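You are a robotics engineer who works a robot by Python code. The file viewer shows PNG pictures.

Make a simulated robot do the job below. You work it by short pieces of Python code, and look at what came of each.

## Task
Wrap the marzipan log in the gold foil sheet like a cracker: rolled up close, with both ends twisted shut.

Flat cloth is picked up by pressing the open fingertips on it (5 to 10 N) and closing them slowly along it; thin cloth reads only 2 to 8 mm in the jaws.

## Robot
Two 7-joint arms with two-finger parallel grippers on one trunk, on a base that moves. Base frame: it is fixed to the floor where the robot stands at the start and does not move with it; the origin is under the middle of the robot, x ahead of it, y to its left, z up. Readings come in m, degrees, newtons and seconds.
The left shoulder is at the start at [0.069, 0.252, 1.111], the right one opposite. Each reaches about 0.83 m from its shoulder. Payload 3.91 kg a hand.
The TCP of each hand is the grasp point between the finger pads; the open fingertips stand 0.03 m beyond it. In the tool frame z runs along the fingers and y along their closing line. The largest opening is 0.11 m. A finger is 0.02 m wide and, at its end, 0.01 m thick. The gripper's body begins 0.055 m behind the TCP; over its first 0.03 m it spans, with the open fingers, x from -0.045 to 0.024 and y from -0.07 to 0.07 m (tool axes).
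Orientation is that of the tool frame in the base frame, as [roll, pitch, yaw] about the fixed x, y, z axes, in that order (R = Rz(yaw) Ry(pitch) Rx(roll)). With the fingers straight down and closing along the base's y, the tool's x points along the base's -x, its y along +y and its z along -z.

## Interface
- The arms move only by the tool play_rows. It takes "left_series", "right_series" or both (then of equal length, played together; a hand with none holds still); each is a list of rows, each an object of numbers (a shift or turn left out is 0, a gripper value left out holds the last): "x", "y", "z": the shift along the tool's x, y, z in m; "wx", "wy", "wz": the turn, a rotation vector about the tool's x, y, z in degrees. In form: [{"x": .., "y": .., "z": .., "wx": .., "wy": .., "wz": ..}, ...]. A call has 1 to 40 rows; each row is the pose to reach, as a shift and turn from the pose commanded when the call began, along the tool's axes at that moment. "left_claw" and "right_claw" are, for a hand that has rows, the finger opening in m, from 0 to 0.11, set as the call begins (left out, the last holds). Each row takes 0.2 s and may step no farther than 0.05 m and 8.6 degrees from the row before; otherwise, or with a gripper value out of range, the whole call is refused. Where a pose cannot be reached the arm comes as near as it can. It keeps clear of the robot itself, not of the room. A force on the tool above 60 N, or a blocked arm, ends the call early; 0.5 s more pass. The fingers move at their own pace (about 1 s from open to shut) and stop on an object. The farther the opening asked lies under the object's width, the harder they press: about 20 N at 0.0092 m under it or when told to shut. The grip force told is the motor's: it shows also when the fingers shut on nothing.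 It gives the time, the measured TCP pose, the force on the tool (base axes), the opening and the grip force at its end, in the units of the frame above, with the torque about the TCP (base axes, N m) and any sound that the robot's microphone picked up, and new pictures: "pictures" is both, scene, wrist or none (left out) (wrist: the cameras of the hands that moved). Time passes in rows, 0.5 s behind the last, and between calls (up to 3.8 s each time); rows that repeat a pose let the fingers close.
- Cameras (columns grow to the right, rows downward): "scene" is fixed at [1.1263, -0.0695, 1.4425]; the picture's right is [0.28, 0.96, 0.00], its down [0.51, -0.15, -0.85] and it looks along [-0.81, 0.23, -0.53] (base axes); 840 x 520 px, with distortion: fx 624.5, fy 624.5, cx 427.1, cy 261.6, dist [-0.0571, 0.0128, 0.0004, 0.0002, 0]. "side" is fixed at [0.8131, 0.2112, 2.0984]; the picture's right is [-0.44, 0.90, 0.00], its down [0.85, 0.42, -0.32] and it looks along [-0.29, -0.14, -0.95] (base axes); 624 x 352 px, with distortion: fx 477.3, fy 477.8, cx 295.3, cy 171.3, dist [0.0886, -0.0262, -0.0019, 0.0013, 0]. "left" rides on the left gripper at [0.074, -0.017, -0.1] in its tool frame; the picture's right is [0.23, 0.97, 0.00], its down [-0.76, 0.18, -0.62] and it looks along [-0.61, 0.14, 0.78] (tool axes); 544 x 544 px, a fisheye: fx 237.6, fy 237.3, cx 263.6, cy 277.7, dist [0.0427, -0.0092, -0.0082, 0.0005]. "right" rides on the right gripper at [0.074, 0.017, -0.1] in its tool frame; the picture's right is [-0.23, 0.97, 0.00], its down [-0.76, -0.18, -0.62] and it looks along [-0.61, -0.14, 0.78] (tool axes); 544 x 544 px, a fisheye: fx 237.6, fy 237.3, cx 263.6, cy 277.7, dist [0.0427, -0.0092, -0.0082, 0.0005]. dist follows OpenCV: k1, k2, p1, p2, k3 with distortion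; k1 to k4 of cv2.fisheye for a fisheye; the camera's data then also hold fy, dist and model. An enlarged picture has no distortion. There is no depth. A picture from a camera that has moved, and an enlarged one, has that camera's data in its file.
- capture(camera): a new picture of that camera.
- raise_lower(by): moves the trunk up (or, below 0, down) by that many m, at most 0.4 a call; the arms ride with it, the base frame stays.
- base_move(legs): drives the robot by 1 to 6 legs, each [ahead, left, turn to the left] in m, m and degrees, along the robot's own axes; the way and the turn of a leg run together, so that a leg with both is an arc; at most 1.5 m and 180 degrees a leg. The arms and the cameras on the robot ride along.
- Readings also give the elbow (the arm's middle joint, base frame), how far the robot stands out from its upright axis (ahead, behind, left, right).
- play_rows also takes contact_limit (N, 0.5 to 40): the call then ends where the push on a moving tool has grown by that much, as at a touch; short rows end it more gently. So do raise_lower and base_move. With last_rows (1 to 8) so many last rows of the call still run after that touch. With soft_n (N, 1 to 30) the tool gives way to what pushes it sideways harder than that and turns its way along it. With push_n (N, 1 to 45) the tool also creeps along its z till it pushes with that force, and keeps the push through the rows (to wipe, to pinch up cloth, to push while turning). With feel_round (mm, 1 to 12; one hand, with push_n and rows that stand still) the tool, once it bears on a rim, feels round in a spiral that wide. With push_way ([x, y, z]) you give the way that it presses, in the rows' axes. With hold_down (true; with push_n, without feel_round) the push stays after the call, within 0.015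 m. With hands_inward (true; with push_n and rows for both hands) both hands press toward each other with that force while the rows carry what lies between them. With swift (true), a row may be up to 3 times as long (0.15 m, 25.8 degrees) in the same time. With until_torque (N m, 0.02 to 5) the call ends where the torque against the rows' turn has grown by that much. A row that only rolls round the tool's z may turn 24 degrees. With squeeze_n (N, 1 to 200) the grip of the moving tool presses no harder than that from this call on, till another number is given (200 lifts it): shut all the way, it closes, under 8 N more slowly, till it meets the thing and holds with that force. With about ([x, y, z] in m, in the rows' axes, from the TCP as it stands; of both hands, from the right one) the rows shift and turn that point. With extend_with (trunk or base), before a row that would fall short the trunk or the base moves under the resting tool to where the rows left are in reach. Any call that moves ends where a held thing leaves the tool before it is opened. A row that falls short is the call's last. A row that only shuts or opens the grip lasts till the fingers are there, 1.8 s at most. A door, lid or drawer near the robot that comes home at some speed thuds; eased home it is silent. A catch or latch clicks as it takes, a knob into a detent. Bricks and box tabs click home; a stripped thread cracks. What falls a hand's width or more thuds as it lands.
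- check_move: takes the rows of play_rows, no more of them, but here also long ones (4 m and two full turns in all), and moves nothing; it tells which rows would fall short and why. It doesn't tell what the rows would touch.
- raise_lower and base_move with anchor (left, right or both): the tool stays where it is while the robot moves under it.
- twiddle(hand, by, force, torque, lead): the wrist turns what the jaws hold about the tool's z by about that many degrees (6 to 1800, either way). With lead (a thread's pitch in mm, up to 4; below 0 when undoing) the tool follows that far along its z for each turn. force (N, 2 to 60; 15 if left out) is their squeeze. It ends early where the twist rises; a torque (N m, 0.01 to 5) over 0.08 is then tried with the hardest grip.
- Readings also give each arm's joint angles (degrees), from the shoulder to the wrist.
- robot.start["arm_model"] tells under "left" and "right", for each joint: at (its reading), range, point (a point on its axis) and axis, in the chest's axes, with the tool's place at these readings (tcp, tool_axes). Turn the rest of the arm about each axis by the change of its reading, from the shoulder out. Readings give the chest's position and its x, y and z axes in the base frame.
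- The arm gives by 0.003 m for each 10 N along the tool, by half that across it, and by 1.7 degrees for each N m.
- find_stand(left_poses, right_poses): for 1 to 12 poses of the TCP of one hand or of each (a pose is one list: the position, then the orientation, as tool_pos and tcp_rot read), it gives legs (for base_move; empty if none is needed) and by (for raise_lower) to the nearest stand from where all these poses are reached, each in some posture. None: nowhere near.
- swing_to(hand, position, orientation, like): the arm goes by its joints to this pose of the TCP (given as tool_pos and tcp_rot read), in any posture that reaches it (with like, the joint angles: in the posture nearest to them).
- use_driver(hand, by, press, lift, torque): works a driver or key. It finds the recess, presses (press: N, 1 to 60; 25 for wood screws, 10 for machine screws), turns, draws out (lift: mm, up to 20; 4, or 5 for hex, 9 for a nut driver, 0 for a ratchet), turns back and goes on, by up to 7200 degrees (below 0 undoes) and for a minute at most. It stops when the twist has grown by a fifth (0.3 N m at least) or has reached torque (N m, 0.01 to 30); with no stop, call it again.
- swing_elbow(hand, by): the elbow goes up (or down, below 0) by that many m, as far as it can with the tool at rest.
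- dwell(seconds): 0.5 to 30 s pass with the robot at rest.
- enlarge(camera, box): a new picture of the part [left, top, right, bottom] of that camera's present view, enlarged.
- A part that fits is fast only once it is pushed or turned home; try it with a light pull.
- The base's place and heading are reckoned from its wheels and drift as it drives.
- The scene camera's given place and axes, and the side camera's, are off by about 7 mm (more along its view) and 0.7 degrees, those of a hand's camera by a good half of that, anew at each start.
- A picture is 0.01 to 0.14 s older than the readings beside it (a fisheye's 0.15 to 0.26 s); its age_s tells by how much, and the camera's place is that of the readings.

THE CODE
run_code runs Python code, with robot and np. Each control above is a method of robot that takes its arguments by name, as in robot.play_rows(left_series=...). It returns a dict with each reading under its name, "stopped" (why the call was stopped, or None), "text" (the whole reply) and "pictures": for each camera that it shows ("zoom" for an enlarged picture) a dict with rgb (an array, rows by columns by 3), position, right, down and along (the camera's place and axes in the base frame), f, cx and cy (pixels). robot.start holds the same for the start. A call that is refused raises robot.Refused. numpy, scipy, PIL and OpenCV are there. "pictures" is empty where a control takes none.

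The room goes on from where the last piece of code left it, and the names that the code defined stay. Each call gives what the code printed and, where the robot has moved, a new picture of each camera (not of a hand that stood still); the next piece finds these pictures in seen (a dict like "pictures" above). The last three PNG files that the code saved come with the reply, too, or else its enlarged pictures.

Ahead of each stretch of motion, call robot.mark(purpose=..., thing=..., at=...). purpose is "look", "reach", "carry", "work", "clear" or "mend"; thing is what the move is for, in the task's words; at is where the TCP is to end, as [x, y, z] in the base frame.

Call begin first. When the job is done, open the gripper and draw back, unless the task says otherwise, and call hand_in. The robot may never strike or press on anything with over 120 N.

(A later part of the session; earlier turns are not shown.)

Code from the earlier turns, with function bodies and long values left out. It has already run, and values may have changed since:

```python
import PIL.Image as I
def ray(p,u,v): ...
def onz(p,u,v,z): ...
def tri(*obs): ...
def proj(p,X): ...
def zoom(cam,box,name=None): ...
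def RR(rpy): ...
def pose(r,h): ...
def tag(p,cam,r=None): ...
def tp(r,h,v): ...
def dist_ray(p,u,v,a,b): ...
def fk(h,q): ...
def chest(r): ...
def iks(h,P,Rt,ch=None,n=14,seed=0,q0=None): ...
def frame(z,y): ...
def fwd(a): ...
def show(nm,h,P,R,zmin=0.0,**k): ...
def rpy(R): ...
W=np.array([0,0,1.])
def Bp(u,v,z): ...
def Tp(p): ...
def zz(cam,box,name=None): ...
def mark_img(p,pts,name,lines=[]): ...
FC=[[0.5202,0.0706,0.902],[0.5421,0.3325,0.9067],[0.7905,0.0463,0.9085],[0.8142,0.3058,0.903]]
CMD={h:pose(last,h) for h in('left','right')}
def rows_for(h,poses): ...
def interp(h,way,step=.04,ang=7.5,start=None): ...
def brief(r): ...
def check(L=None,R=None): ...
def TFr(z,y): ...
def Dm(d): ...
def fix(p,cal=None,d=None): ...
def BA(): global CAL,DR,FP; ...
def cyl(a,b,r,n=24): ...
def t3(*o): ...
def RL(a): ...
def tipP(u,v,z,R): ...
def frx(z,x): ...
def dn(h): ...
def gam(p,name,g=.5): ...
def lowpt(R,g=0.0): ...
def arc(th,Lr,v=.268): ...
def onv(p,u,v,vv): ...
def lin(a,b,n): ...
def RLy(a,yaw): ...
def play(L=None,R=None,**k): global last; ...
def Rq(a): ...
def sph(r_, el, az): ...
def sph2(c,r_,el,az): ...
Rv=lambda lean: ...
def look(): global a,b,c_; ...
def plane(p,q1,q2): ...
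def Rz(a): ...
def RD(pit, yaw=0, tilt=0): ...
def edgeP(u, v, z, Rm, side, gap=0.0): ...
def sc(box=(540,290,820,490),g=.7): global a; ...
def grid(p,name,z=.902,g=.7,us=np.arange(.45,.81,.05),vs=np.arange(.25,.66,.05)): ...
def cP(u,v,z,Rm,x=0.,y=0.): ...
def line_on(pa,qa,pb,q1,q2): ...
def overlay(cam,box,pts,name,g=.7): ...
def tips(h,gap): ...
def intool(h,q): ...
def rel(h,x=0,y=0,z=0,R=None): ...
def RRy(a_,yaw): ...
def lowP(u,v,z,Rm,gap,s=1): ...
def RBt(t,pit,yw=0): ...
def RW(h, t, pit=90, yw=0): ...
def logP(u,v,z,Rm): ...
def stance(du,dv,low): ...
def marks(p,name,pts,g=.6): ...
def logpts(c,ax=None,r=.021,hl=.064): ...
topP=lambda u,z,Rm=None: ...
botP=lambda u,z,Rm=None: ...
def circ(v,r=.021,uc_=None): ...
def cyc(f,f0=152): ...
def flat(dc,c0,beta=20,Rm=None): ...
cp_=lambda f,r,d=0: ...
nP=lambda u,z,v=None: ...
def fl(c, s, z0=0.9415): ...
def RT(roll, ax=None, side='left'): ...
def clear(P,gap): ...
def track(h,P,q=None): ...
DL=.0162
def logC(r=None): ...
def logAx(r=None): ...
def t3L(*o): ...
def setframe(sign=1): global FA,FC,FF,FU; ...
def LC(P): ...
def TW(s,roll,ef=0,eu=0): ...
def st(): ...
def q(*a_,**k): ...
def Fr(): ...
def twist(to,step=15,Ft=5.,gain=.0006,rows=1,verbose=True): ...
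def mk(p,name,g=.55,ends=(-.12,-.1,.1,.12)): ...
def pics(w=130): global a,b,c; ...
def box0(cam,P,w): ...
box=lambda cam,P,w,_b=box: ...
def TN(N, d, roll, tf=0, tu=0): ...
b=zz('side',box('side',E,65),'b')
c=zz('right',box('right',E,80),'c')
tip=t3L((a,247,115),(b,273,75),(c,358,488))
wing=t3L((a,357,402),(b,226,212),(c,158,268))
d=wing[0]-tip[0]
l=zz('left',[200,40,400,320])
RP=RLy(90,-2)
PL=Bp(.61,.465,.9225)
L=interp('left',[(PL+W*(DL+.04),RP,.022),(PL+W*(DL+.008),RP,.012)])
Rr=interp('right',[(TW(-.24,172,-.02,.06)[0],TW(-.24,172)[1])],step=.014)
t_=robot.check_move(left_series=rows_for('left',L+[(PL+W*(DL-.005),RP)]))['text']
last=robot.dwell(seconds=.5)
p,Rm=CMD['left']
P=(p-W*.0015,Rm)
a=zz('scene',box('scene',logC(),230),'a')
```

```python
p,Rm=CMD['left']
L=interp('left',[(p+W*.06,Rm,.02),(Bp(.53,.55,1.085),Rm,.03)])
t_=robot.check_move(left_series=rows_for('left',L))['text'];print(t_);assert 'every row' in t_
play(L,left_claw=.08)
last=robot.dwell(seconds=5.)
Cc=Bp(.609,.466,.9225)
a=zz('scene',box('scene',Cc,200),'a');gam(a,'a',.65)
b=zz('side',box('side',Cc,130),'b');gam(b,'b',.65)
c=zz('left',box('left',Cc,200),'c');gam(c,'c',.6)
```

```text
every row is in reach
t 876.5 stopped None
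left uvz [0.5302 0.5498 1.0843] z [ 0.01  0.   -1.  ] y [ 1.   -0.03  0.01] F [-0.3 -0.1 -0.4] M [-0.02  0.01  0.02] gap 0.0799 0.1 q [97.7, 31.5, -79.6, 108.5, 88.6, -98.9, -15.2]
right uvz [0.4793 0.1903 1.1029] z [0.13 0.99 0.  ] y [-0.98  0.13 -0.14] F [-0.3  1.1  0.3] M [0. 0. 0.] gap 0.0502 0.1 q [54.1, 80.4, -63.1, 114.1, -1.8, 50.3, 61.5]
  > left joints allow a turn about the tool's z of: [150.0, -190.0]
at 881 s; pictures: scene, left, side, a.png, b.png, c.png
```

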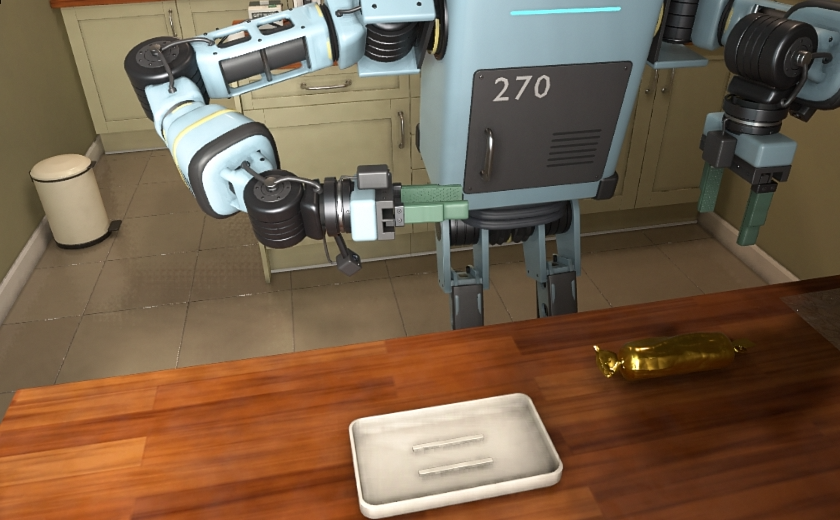

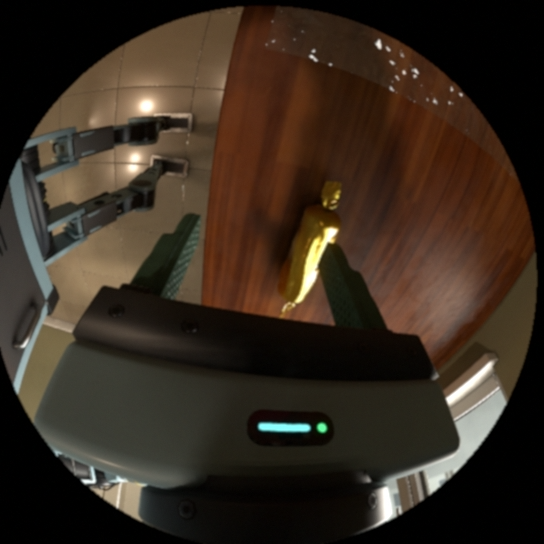

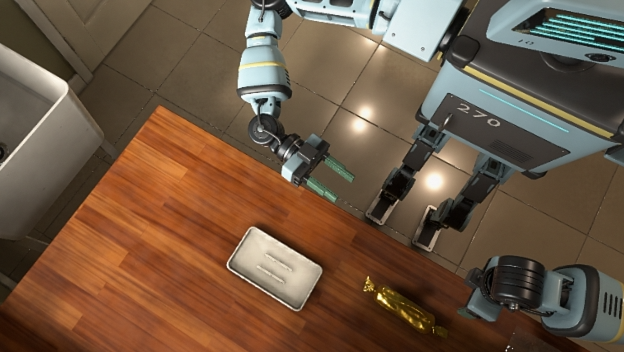

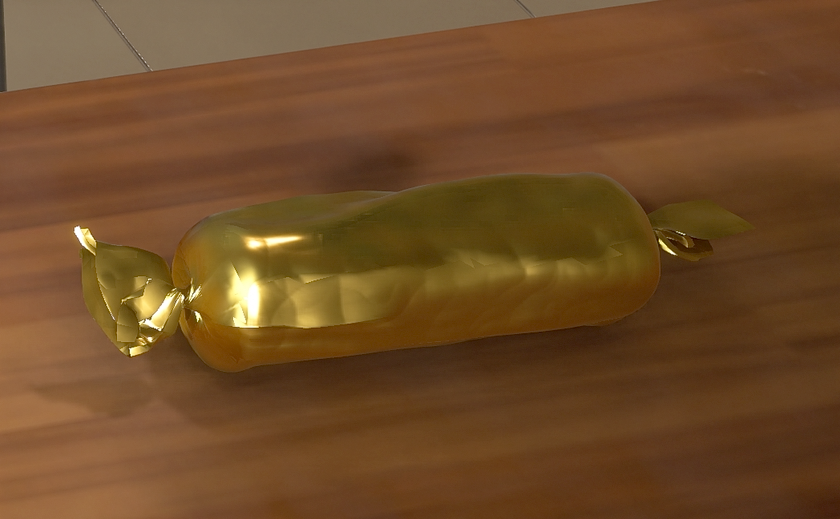

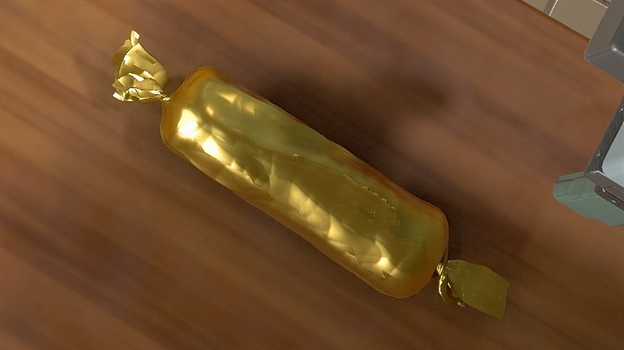

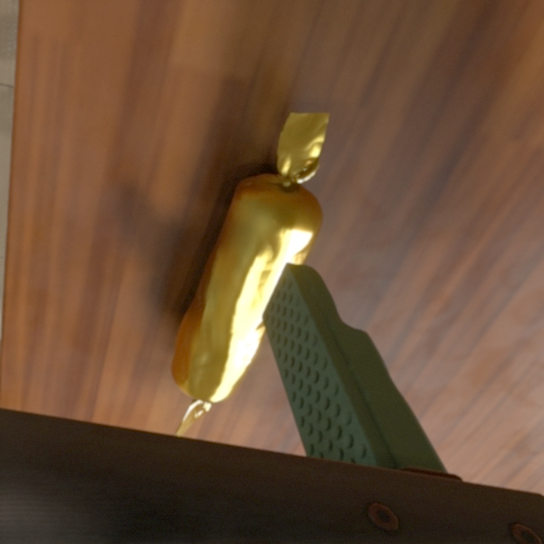

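```python
a_prev=a['rgb'].astype(float)
last=robot.dwell(seconds=10.)
a=zz('scene',box('scene',Cc,200),'a');gam(a,'a',.65)
import cv2
dd=np.abs(cv2.GaussianBlur(a['rgb'].astype(float),(5,5),0)-cv2.GaussianBlur(a_prev,(5,5),0)).max(2);print('changed px',(dd>25).sum())
s0=robot.start['pictures'];now={k:robot.capture(camera=k)['pictures'][k] for k in('scene','side')}
I.fromarray(np.vstack([s0['scene']['rgb'],now['scene']['rgb']])).save('b.png')
I.fromarray(np.vstack([s0['side']['rgb'],now['side']['rgb']])).save('c.png')
```

```text
changed px 0
at 891 s; pictures: scene, side, a.png, b.png, c.png
```

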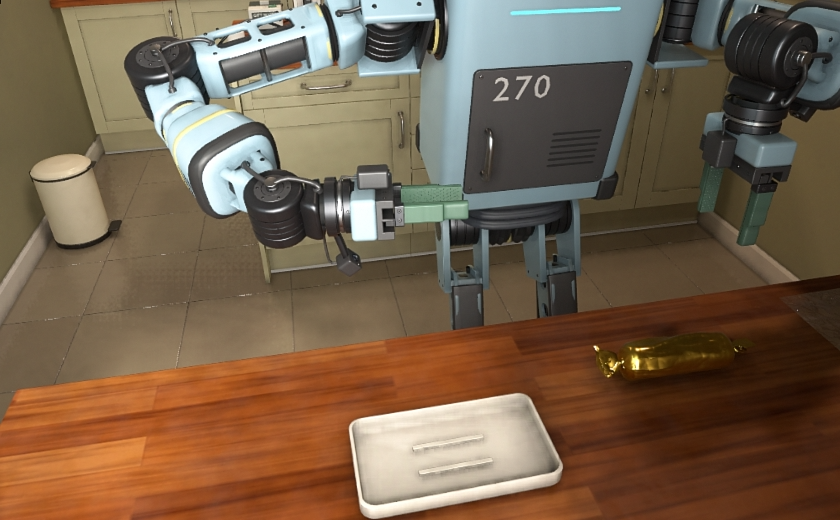

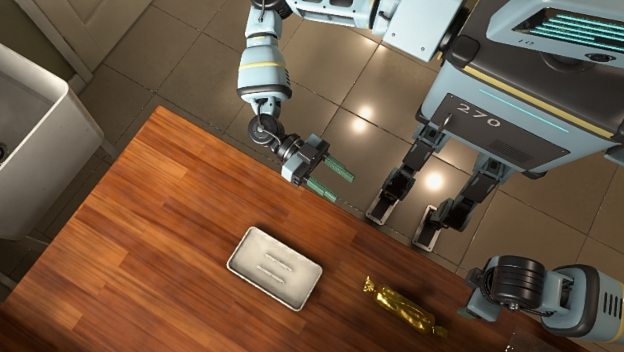

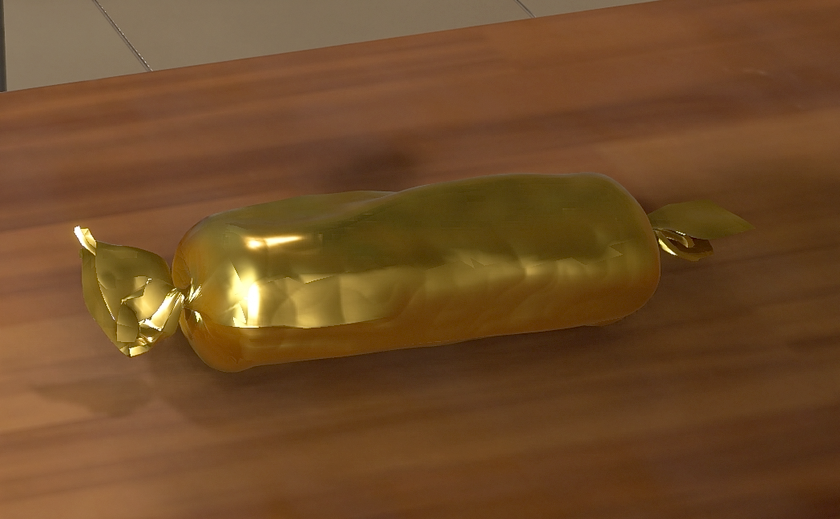

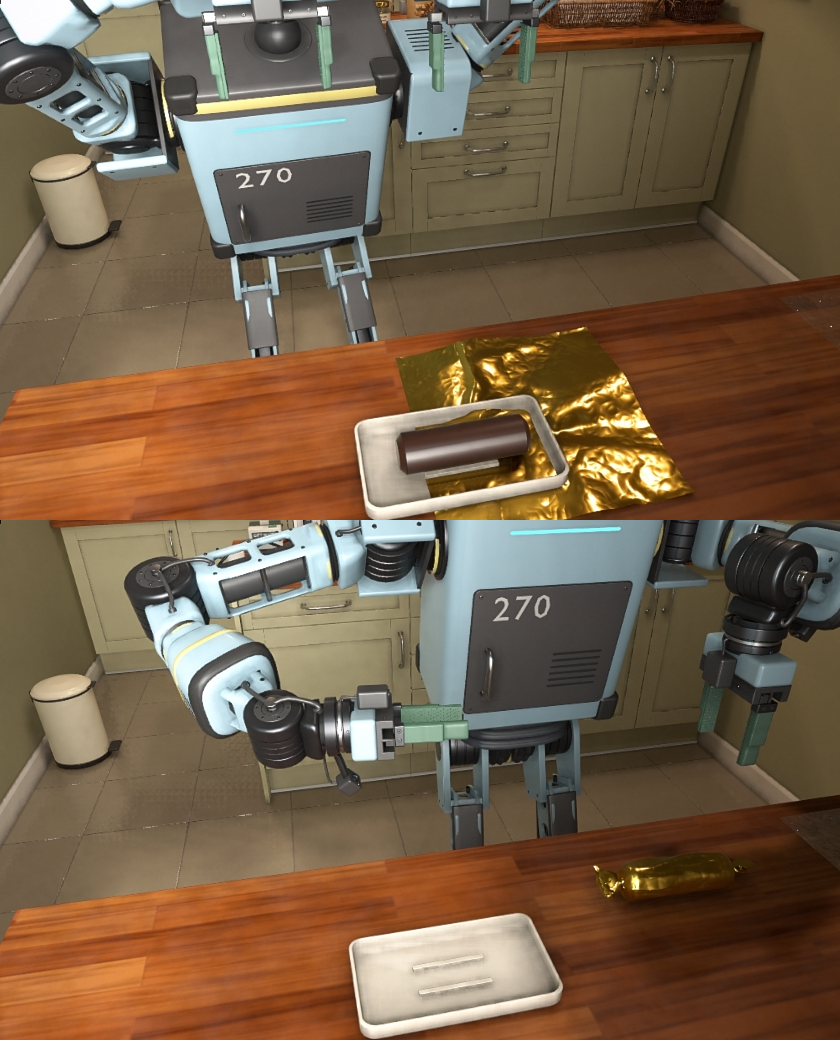

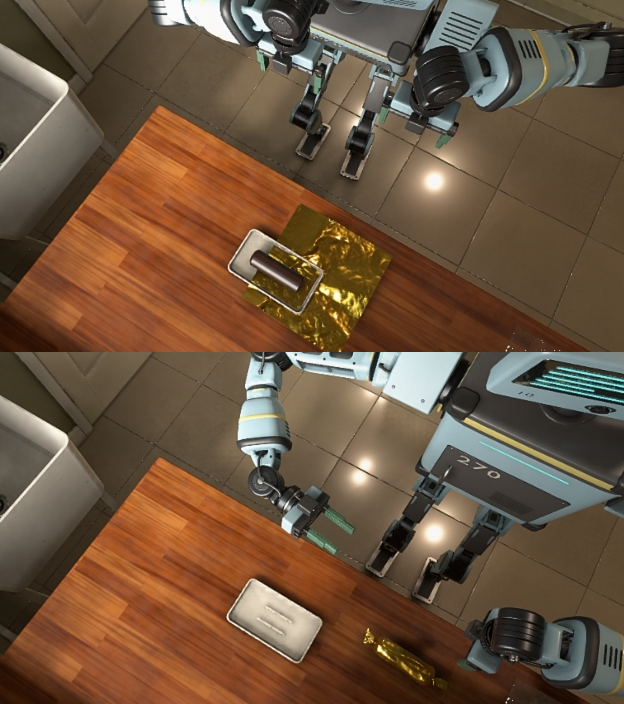

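Request:
hand_in()

```text
Handed in.
```

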